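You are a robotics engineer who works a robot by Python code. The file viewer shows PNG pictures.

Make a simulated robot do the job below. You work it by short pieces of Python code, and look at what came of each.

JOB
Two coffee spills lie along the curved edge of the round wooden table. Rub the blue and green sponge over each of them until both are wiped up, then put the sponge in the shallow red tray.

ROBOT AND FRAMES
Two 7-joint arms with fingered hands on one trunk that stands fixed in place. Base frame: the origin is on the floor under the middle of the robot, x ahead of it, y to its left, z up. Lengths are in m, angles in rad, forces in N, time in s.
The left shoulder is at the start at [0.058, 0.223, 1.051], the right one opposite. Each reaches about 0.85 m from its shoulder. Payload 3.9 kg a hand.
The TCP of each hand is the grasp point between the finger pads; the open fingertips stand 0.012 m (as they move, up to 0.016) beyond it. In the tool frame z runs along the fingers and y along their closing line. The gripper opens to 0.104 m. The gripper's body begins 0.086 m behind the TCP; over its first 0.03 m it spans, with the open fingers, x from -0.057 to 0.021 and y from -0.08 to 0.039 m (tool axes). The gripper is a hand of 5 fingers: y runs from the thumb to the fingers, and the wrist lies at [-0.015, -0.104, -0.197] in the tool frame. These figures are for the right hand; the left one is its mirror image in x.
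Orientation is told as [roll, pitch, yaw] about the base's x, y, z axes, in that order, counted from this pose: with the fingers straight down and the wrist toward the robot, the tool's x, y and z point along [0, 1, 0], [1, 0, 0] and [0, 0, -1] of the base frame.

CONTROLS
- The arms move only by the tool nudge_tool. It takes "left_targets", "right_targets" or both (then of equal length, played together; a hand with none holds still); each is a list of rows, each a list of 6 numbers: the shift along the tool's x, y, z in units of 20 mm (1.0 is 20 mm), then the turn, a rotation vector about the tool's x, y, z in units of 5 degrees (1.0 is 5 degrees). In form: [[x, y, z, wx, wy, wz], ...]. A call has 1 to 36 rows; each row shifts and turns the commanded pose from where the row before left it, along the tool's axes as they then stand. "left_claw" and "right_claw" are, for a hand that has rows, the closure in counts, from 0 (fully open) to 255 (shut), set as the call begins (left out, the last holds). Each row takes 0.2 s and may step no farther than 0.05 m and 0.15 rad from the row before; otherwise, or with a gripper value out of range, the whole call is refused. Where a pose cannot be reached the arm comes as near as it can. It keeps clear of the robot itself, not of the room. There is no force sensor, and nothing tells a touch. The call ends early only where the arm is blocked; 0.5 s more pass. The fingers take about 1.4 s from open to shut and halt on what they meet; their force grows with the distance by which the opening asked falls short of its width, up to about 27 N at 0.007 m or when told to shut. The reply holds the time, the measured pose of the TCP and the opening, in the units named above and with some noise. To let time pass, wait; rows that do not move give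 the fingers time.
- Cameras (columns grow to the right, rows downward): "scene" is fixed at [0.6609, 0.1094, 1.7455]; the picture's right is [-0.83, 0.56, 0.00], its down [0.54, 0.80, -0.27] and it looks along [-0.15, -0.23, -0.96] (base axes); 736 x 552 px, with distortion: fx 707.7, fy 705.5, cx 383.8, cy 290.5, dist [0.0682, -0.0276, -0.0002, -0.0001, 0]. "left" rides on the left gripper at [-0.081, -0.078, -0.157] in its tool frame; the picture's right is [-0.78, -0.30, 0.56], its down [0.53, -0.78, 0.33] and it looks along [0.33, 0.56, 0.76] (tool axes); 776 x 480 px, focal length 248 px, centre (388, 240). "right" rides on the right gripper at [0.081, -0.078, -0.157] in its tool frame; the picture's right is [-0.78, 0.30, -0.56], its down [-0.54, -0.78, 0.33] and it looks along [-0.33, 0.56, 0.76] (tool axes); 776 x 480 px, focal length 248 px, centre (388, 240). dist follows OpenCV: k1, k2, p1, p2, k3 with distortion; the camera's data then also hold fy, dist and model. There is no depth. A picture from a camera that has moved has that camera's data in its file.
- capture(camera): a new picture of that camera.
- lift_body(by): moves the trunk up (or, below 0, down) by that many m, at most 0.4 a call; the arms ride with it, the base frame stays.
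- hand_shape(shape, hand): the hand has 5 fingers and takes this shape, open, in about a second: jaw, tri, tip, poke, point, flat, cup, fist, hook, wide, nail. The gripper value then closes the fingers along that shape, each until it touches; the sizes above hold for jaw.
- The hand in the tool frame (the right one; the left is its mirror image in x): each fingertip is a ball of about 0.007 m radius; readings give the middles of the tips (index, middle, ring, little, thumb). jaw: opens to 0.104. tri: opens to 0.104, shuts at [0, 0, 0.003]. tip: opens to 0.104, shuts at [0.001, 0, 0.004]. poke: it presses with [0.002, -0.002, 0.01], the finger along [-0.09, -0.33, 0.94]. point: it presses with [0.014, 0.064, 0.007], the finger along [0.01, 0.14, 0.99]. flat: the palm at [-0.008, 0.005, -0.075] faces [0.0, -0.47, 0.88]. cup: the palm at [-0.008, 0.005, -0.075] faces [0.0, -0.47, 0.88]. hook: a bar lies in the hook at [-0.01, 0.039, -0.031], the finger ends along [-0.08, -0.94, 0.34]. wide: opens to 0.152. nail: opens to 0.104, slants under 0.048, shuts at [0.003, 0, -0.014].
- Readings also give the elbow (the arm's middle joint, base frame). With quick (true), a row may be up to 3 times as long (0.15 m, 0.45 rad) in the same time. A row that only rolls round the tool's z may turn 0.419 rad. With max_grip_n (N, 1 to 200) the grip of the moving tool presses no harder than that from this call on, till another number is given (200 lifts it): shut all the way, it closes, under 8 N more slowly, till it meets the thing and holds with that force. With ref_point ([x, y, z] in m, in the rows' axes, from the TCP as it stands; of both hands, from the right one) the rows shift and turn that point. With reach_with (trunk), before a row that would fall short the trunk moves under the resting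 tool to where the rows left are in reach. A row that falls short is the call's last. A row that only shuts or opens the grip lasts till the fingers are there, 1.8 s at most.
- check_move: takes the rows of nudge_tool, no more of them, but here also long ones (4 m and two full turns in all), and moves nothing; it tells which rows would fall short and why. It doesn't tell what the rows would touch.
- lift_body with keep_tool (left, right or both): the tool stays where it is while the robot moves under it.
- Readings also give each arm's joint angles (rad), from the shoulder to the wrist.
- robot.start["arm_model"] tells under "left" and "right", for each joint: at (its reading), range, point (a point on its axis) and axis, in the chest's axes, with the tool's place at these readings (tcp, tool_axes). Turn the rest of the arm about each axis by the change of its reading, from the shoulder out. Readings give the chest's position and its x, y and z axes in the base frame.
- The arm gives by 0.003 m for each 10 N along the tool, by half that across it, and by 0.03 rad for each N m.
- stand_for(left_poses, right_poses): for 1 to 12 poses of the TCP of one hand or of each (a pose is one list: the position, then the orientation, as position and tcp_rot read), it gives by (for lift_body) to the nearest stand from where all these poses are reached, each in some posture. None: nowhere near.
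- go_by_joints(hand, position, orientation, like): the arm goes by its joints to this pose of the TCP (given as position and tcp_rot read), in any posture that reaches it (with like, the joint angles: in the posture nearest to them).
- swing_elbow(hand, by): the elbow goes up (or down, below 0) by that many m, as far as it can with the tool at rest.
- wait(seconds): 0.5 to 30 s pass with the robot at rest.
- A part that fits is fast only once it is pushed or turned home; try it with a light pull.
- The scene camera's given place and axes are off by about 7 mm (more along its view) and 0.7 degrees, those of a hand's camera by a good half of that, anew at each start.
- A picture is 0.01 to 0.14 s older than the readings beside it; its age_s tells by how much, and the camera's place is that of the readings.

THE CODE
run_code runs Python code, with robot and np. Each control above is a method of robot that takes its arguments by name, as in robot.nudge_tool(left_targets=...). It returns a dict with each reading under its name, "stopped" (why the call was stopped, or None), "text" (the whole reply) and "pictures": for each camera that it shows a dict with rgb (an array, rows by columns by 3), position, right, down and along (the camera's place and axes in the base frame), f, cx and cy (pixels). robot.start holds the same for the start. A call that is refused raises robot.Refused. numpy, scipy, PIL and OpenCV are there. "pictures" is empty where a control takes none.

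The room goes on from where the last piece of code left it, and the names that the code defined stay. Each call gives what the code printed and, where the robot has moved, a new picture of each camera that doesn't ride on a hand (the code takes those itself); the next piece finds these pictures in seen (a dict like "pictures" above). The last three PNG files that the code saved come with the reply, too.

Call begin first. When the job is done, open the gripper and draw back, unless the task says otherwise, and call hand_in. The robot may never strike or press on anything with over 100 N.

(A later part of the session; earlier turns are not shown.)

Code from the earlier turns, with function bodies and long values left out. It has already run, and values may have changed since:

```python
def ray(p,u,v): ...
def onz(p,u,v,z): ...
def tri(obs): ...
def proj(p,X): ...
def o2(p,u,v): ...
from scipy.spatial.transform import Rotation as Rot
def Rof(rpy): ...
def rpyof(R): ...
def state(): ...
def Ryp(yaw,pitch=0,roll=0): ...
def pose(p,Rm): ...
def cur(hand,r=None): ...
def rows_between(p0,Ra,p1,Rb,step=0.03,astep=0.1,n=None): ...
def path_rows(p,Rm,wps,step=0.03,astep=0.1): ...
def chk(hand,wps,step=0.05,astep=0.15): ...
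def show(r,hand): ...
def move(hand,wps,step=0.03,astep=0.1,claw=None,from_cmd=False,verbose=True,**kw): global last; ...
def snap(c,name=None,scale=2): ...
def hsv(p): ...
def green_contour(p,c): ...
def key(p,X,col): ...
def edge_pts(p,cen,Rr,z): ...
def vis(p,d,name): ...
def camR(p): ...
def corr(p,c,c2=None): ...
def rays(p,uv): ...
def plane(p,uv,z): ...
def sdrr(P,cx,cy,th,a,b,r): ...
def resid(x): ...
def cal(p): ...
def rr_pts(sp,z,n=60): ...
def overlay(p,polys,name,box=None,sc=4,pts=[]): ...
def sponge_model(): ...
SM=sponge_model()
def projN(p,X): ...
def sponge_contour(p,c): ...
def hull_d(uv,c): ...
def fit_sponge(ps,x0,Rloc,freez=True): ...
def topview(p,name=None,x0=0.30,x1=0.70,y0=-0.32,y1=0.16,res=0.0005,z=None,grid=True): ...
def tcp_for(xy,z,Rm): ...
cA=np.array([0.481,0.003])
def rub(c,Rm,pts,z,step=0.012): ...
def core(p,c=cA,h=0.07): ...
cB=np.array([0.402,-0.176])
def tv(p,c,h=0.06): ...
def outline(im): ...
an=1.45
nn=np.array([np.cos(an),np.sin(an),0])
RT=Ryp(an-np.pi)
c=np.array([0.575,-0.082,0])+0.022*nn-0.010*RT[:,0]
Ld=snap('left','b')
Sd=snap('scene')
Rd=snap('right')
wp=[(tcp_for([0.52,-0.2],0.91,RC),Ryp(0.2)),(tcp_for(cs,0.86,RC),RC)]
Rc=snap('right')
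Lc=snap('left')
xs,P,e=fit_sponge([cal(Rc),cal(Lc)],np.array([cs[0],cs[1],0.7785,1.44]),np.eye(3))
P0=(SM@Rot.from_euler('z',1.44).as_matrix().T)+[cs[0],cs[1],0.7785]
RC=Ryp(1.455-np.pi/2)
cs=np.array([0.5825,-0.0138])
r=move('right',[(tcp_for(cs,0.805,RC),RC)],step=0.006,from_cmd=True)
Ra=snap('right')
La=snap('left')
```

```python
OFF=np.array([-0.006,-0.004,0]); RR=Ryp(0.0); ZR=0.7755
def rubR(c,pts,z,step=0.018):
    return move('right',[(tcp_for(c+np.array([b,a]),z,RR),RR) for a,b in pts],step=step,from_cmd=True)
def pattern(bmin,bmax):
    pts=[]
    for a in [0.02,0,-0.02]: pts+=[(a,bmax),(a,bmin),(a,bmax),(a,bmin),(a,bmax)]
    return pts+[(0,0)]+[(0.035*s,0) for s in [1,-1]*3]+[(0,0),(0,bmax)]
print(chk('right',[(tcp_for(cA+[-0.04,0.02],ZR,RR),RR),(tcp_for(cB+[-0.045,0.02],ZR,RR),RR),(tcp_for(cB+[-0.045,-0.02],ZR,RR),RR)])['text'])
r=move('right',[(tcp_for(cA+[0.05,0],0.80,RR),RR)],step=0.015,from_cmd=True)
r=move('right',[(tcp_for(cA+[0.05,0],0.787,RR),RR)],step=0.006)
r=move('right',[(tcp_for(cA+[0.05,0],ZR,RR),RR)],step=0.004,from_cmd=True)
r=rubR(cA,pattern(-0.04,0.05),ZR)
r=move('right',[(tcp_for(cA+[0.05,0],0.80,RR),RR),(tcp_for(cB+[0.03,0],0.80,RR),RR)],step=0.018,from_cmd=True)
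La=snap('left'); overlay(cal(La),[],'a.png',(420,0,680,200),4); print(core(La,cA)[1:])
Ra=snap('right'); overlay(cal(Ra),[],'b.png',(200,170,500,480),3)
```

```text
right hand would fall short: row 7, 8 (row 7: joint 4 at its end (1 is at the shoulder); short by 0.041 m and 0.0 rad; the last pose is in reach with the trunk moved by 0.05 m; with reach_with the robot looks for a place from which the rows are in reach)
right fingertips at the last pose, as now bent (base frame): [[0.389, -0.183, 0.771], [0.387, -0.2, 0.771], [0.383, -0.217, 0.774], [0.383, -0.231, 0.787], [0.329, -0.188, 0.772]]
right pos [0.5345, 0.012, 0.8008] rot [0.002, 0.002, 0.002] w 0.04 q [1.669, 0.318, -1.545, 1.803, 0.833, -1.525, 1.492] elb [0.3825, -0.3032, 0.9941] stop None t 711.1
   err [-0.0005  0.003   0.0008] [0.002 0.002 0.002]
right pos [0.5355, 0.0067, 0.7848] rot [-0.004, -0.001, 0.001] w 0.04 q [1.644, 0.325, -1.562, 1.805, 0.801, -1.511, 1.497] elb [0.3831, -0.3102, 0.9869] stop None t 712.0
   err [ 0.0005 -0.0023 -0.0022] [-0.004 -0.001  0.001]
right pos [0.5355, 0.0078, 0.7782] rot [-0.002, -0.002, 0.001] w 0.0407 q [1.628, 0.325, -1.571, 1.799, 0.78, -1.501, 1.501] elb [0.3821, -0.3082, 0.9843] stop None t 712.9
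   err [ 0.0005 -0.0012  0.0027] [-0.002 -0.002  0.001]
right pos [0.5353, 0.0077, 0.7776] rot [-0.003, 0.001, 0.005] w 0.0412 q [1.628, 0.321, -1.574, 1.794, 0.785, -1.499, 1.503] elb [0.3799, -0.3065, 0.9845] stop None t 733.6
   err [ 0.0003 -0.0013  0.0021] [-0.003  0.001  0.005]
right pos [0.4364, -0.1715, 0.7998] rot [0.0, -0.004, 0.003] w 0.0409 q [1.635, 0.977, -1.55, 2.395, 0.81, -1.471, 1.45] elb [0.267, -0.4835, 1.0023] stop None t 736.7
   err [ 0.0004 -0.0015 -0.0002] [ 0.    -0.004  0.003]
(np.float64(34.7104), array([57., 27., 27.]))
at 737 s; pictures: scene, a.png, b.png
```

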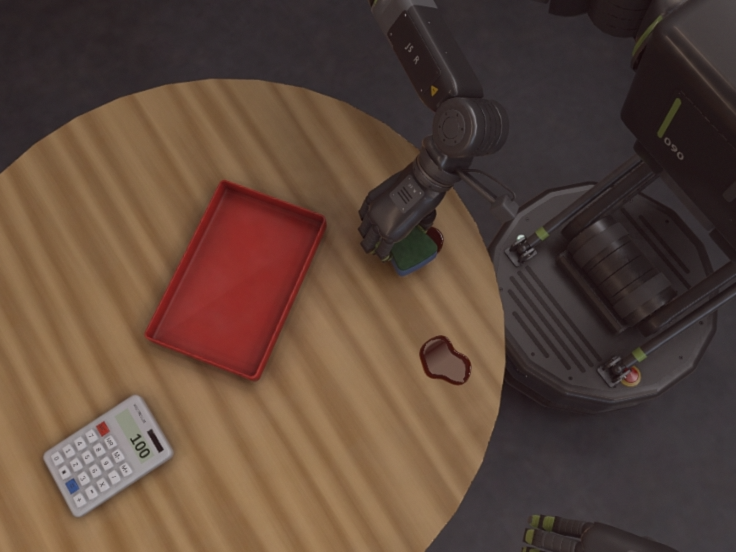

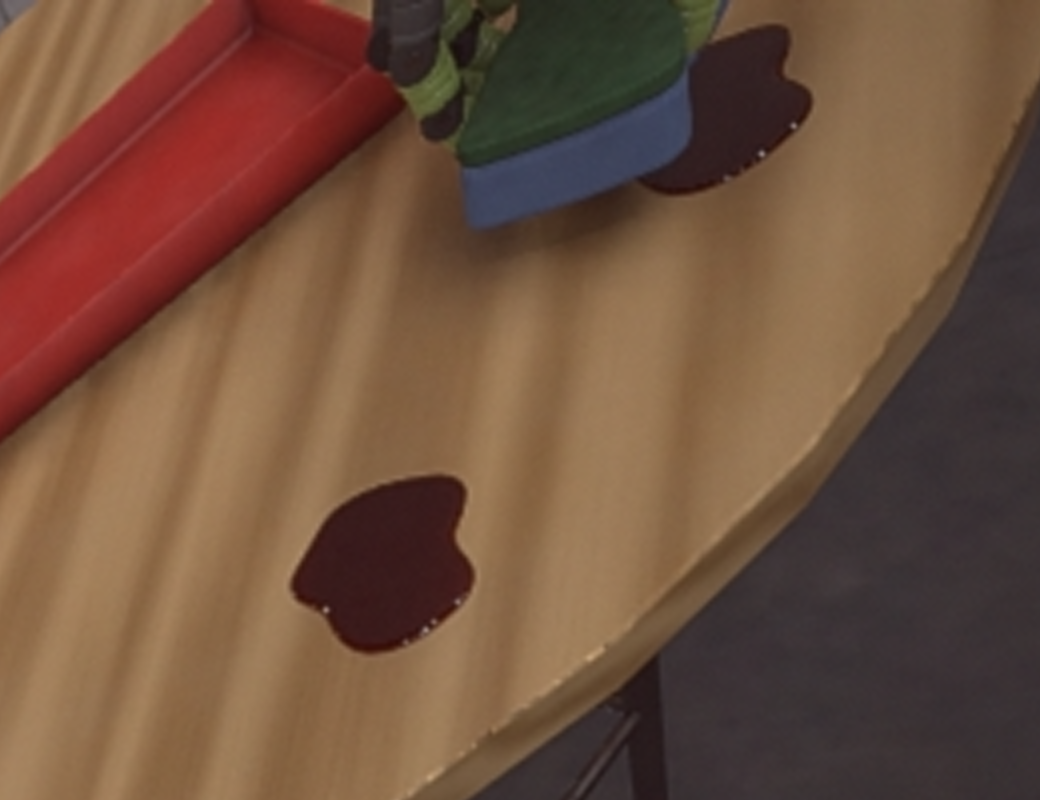

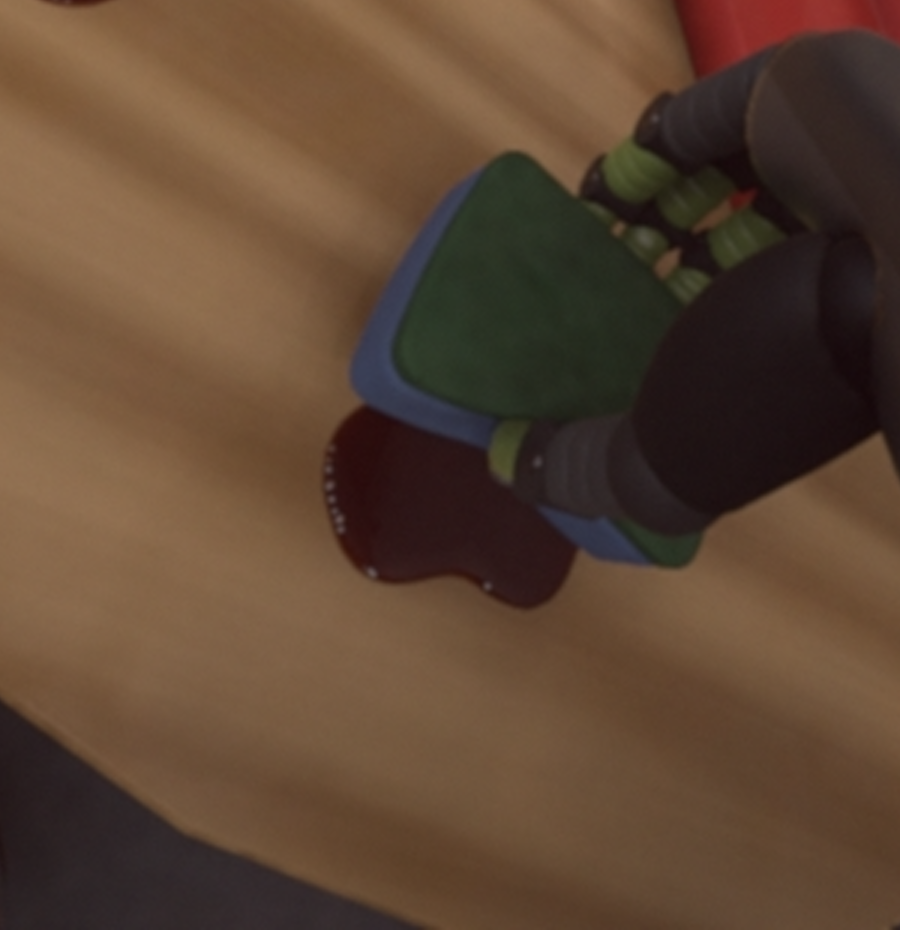

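```python
r=robot.lift_body(by=0.07,keep_tool='both'); last=r; r=robot.wait(seconds=0.5); last=r; show(r,'right')
RR=Ryp(0.25)
ck=chk('right',[(tcp_for(cB+[0.035,0.02],ZR,RR),RR),(tcp_for(cB+[-0.04,0.02],ZR,RR),RR),(tcp_for(cB+[-0.04,-0.02],ZR,RR),RR),(tcp_for(cB+[0.035,-0.02],ZR,RR),RR),(tcp_for(cB+[0,-0.035],ZR,RR),RR)],step=0.02)['text']; print(ck)
if ck.startswith('every'):
    r=move('right',[(tcp_for(cB+[0.03,0],0.788,RR),RR)],step=0.006)
    r=move('right',[(tcp_for(cB+[0.03,0],ZR,RR),RR)],step=0.004,from_cmd=True)
    r=rubR(cB,pattern(-0.04,0.032),ZR)
    r=move('right',[(tcp_for(cB+[0.032,0],0.85,RR),RR)],step=0.015,from_cmd=True)
La=snap('left'); overlay(cal(La),[],'a.png',(420,0,680,200),4)
Ra=snap('right'); overlay(cal(Ra),[],'b.png',(100,100,500,480),2); print(core(Ra,cB)[1:])
```

```text
right pos [0.437, -0.1725, 0.799] rot [-0.001, 0.0, 0.001] w 0.0409 q [1.436, 0.925, -1.71, 2.231, 0.599, -1.3, 1.487] elb [0.2461, -0.4725, 1.0543] stop None t 739.0
every row is in reach
right fingertips at the last pose, as now bent (base frame): [[0.429, -0.191, 0.772], [0.432, -0.208, 0.772], [0.432, -0.226, 0.775], [0.435, -0.239, 0.788], [0.372, -0.211, 0.773]]
right pos [0.4354, -0.1678, 0.7886] rot [-0.002, -0.001, 0.252] w 0.0409 q [1.433, 0.983, -1.738, 2.206, 0.616, -1.075, 1.241] elb [0.2312, -0.4842, 1.0584] stop None t 740.0
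   err [0.001  0.0014 0.0006] [-0.0017 -0.0015  0.002 ]
right pos [0.4345, -0.168, 0.7792] rot [0.0, -0.003, 0.252] w 0.0411 q [1.405, 0.977, -1.742, 2.19, 0.585, -1.059, 1.251] elb [0.2299, -0.4822, 1.0502] stop None t 741.1
   err [0.0001 0.0012 0.0037] [ 0.0007 -0.0029  0.002 ]
right pos [0.4364, -0.1687, 0.7764] rot [-0.001, 0.003, 0.249] w 0.041 q [1.407, 0.974, -1.745, 2.182, 0.59, -1.058, 1.248] elb [0.23, -0.4826, 1.0516] stop None t 759.1
   err [0.     0.0005 0.0009] [-0.0017  0.0027 -0.001 ]
right pos [0.4359, -0.1704, 0.852] rot [0.001, -0.004, 0.252] w 0.0407 q [1.569, 1.014, -1.67, 2.264, 0.813, -1.154, 1.173] elb [0.2266, -0.4933, 1.0855] stop None t 760.7
   err [-0.0005 -0.0012  0.002 ] [ 0.002  -0.0036  0.002 ]
(np.float64(33.2352), array([59., 21., 20.]))
at 761 s; pictures: scene, a.png, b.png
```

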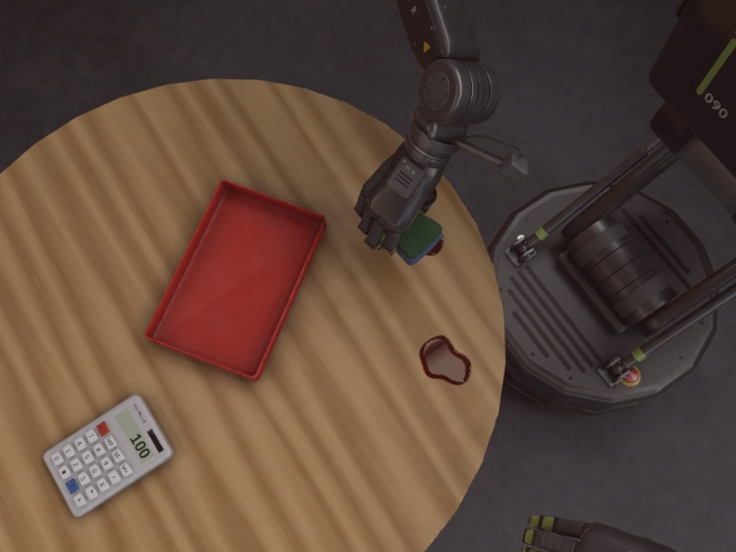

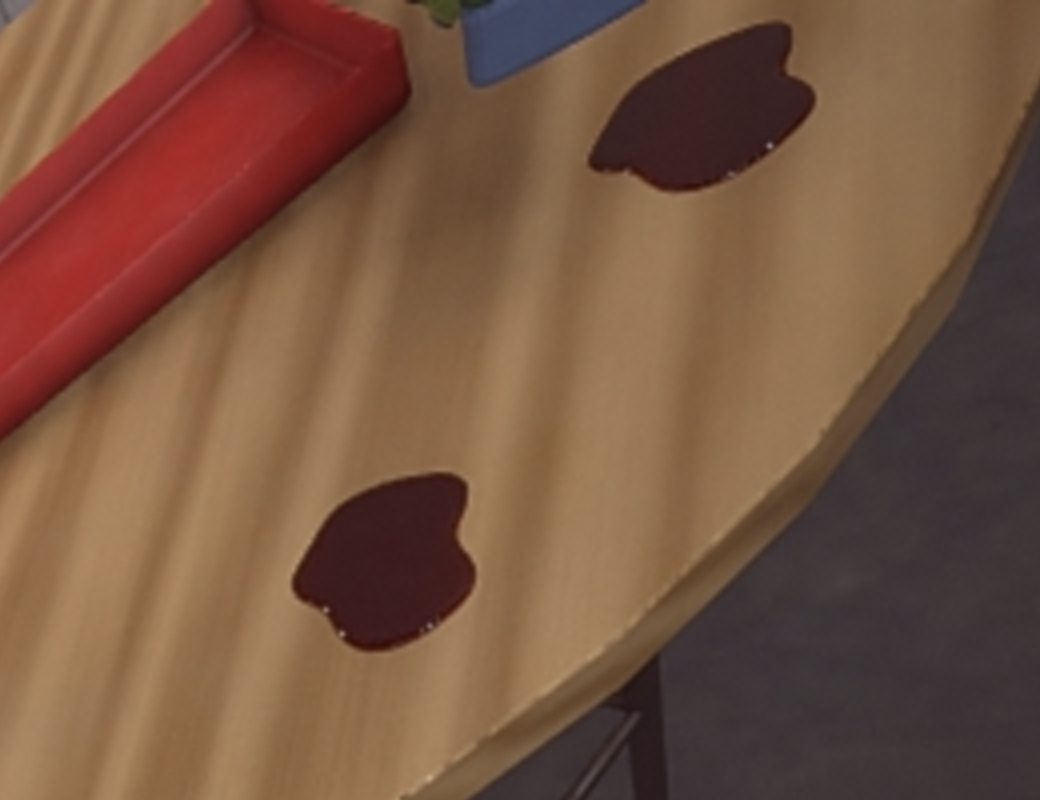

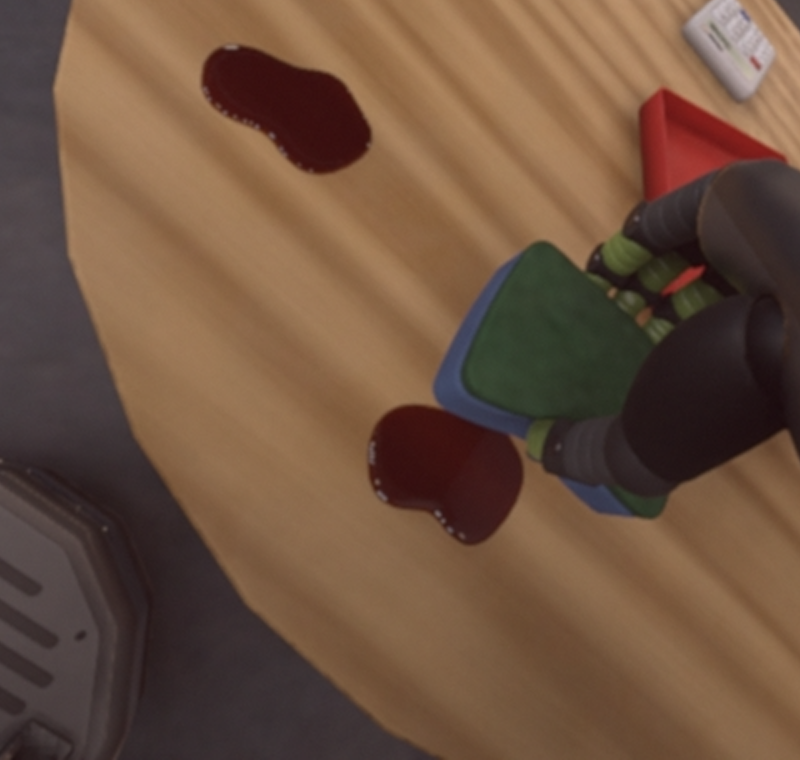

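```python
r=robot.lift_body(by=-0.07,keep_tool='both'); last=r; r=robot.wait(seconds=0.5); last=r; show(r,'right')
RP=Ryp(0.628); cT=np.array([0.652,-0.264])
ck=chk('right',[(tcp_for(cT,0.86,RP),RP),(tcp_for(cT,0.784,RP),RP)],step=0.03)['text']; print(ck)
if ck.startswith('every'):
    r=move('right',[(tcp_for(cT,0.86,RP),RP)],step=0.02)
    r=move('right',[(tcp_for(cT,0.80,RP),RP)],step=0.01)
Ra=snap('right','a')
```

```text
right pos [0.4357, -0.1699, 0.8523] rot [0.001, -0.002, 0.252] w 0.0407 q [1.808, 1.056, -1.543, 2.379, 1.049, -1.304, 1.147] elb [0.2431, -0.4953, 1.0402] stop None t 763.0
every row is in reach
right fingertips at the last pose, as now bent (base frame): [[0.671, -0.236, 0.779], [0.679, -0.251, 0.779], [0.686, -0.267, 0.782], [0.694, -0.278, 0.795], [0.624, -0.276, 0.78]]
right pos [0.6524, -0.2566, 0.8569] rot [0.005, 0.002, 0.624] w 0.0407 q [1.772, 0.843, -1.464, 1.337, 1.641, -1.035, -0.154] elb [0.3008, -0.4551, 1.0277] stop None t 765.7
   err [ 0.0007  0.0002 -0.0031] [ 0.0029  0.0046 -0.004 ]
right pos [0.6515, -0.2571, 0.8009] rot [-0.007, -0.002, 0.629] w 0.0407 q [1.665, 0.846, -1.494, 1.339, 1.604, -0.911, -0.178] elb [0.2978, -0.4562, 1.0072] stop None t 767.3
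   err [-0.0002 -0.0003  0.0009] [-0.0045 -0.0057  0.001 ]
at 767 s; pictures: scene, a.png
```

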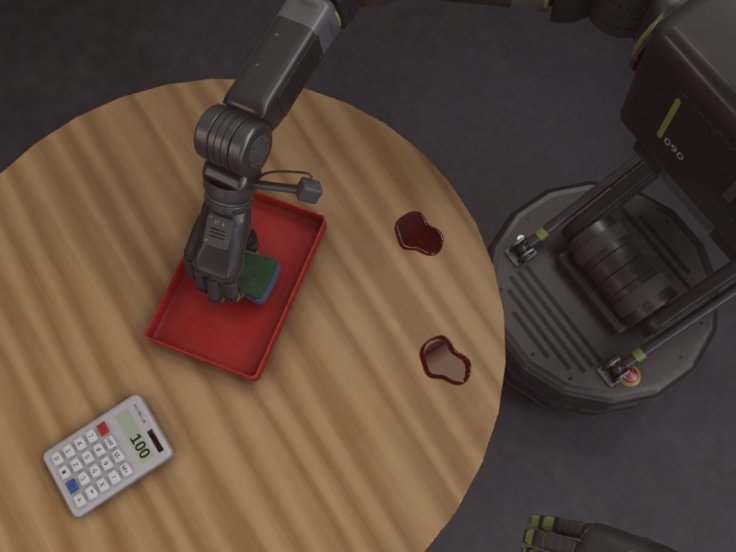

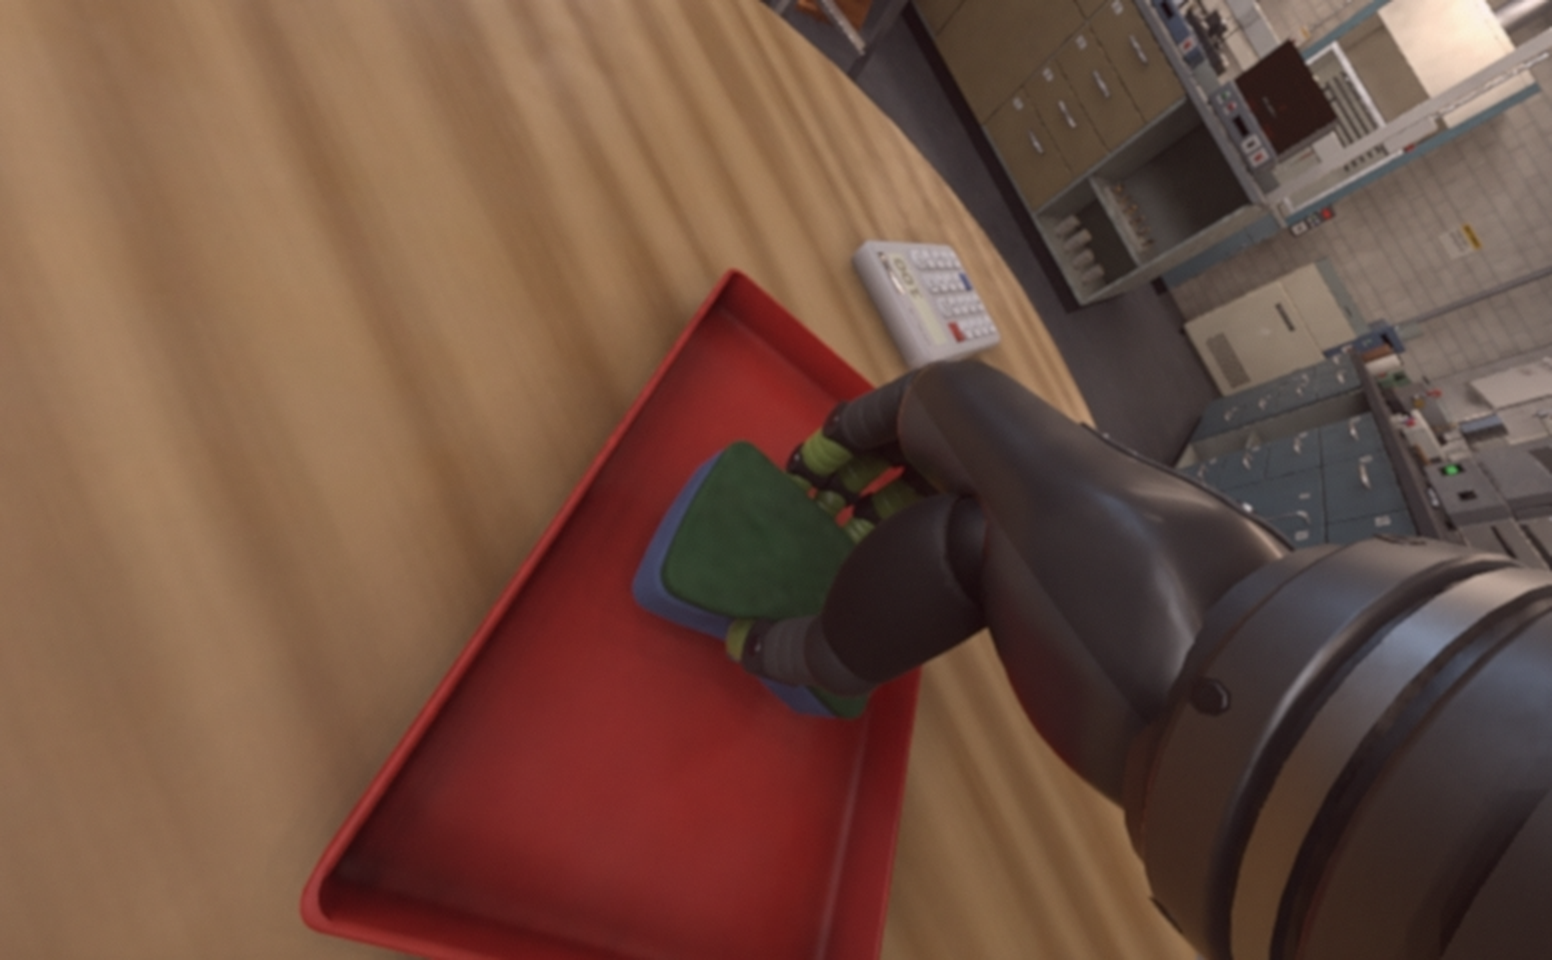

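```python
r=move('right',[(tcp_for(cT,0.7845,RP),RP)],step=0.004)
for cl in [125,105,85,40]:
    r=robot.nudge_tool(right_targets=[[0]*6]*2,right_claw=cl); last=r; print(r['right_width'],r['right_position'])
r=move('right',[(tcp_for(cT,0.87,RP),RP)],step=0.012,from_cmd=True)
Ra=snap('right','a')
r=move('right',[([0.47,-0.44,0.95],Ryp(0.7,-0.1))],step=0.025,claw=0)
r=robot.wait(seconds=5); last=r
Sa=snap('scene','b'); Ra=snap('right','c')
```

```text
right pos [0.6531, -0.2574, 0.786] rot [0.001, 0.002, 0.632] w 0.0407 q [1.632, 0.836, -1.491, 1.318, 1.607, -0.892, -0.195] elb [0.298, -0.4541, 0.9997] stop None t 768.6
   err [ 0.0014 -0.0006  0.0015] [-0.0004  0.0022  0.004 ]
0.0528 [0.6525, -0.2577, 0.7847]
0.0535 [0.6525, -0.2577, 0.7849]
0.072 [0.6525, -0.2577, 0.7847]
0.0894 [0.6525, -0.2577, 0.7848]
right pos [0.6523, -0.2572, 0.8697] rot [0.002, 0.002, 0.632] w 0.0894 q [1.789, 0.841, -1.464, 1.326, 1.656, -1.051, -0.166] elb [0.3003, -0.4521, 1.0334] stop None t 775.5
   err [ 0.0006 -0.0004 -0.0003] [0.0004 0.0028 0.004 ]
right pos [0.4698, -0.4414, 0.9515] rot [0.002, -0.105, 0.697] w 0.0966 q [1.792, 1.527, -1.243, 1.656, 1.993, -1.272, -0.552] elb [0.0997, -0.5499, 1.0329] stop None t 778.2
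   err [-0.0002 -0.0014  0.0015] [ 0.0047 -0.0025 -0.0028]
at 784 s; pictures: scene, a.png, b.png, c.png
```

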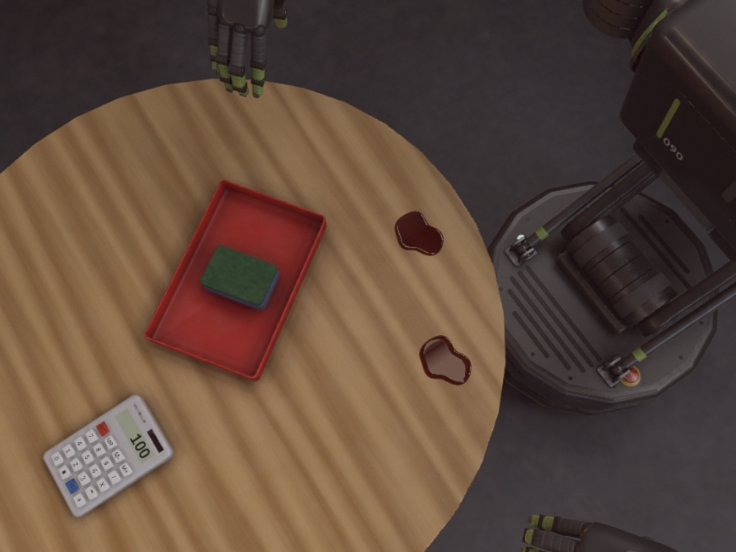

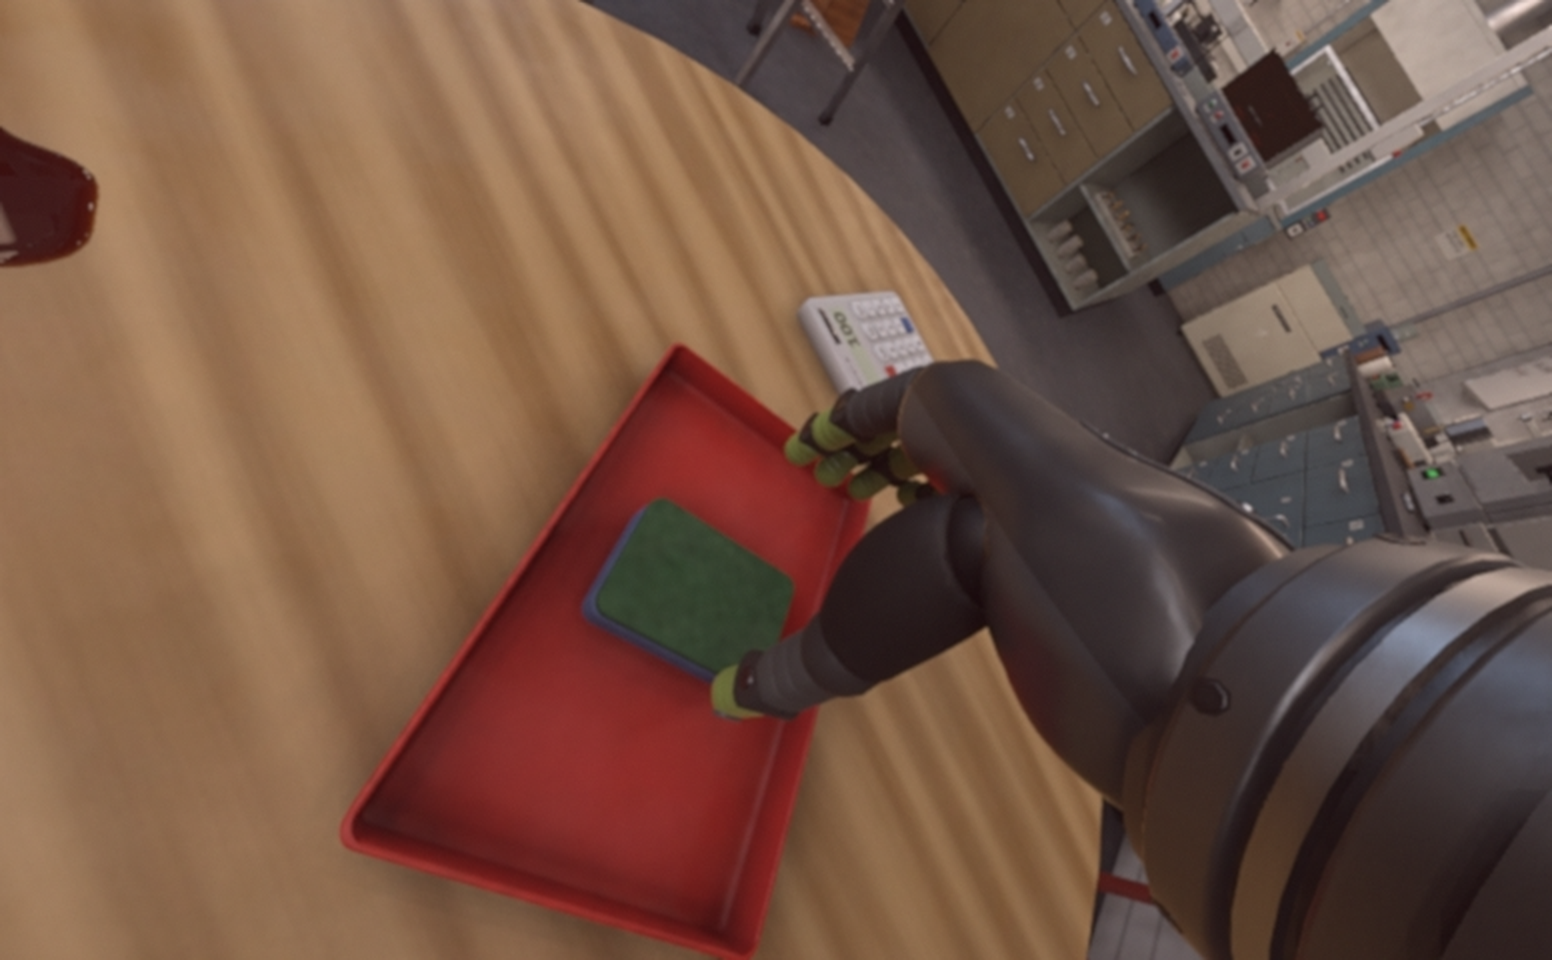

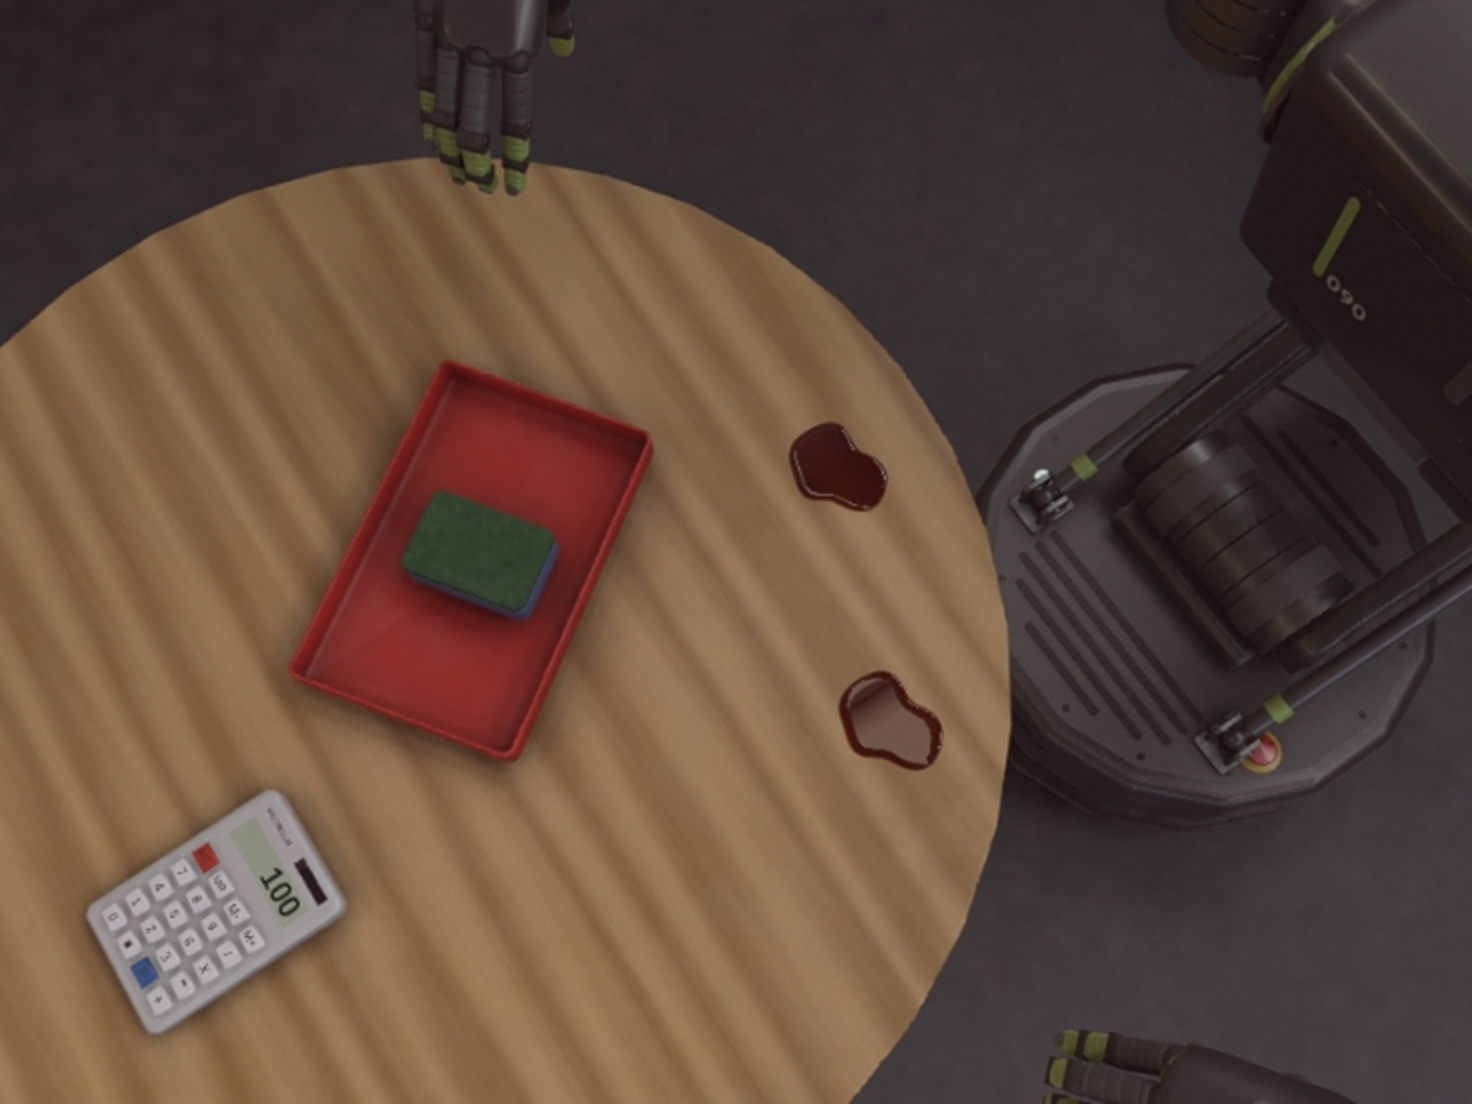

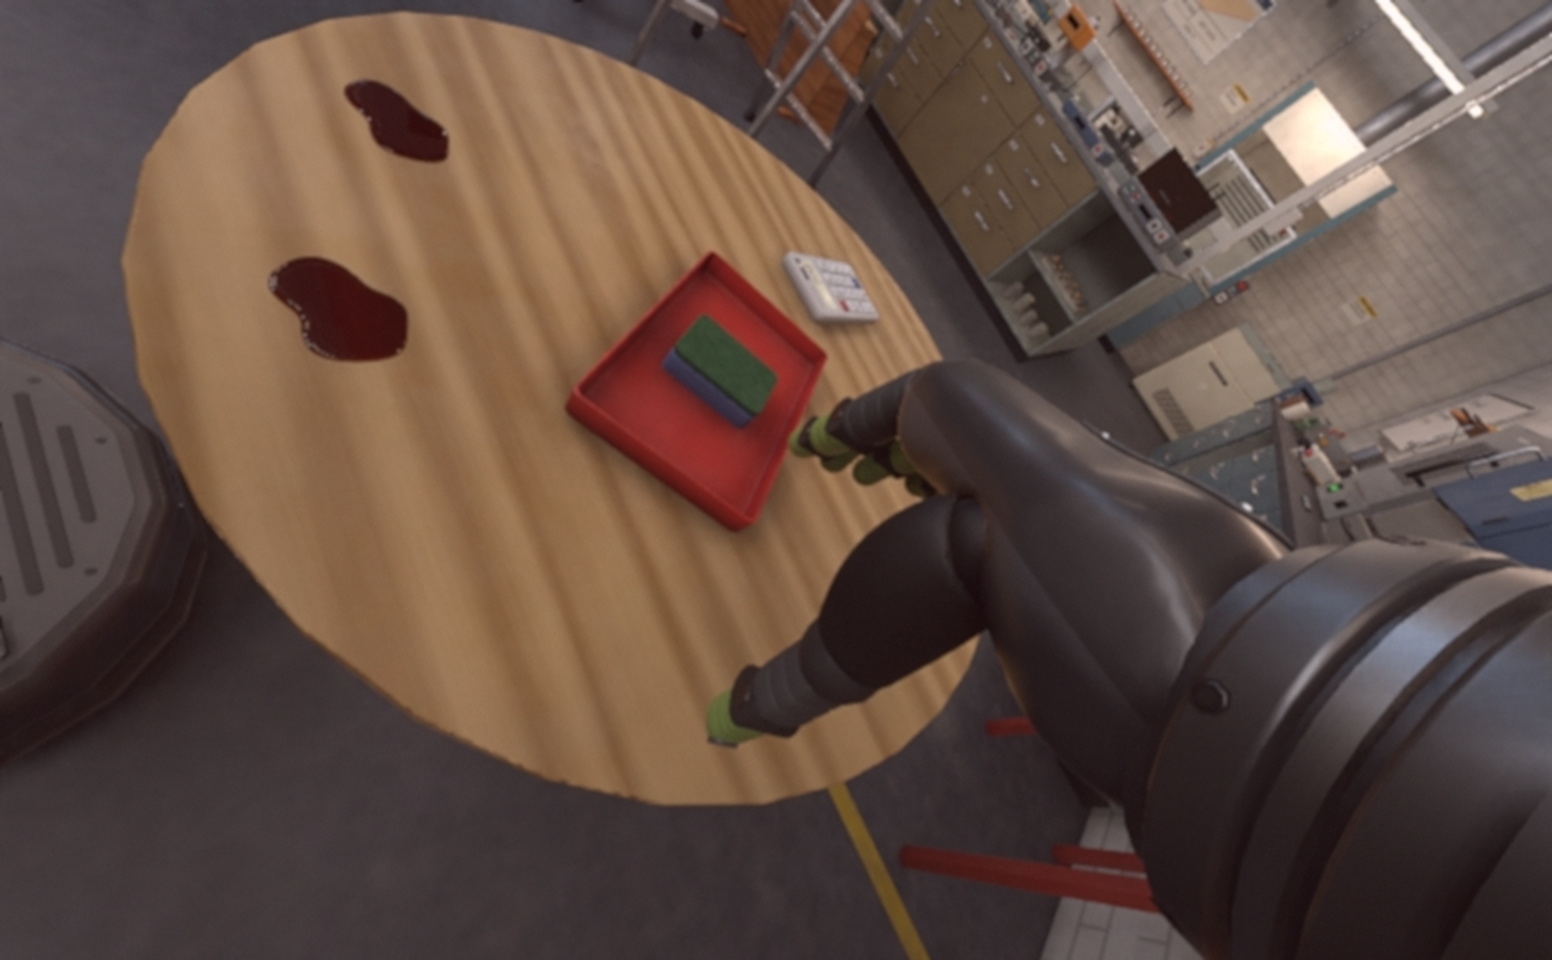

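Request:
hand_in()

```text
Handed in.
```

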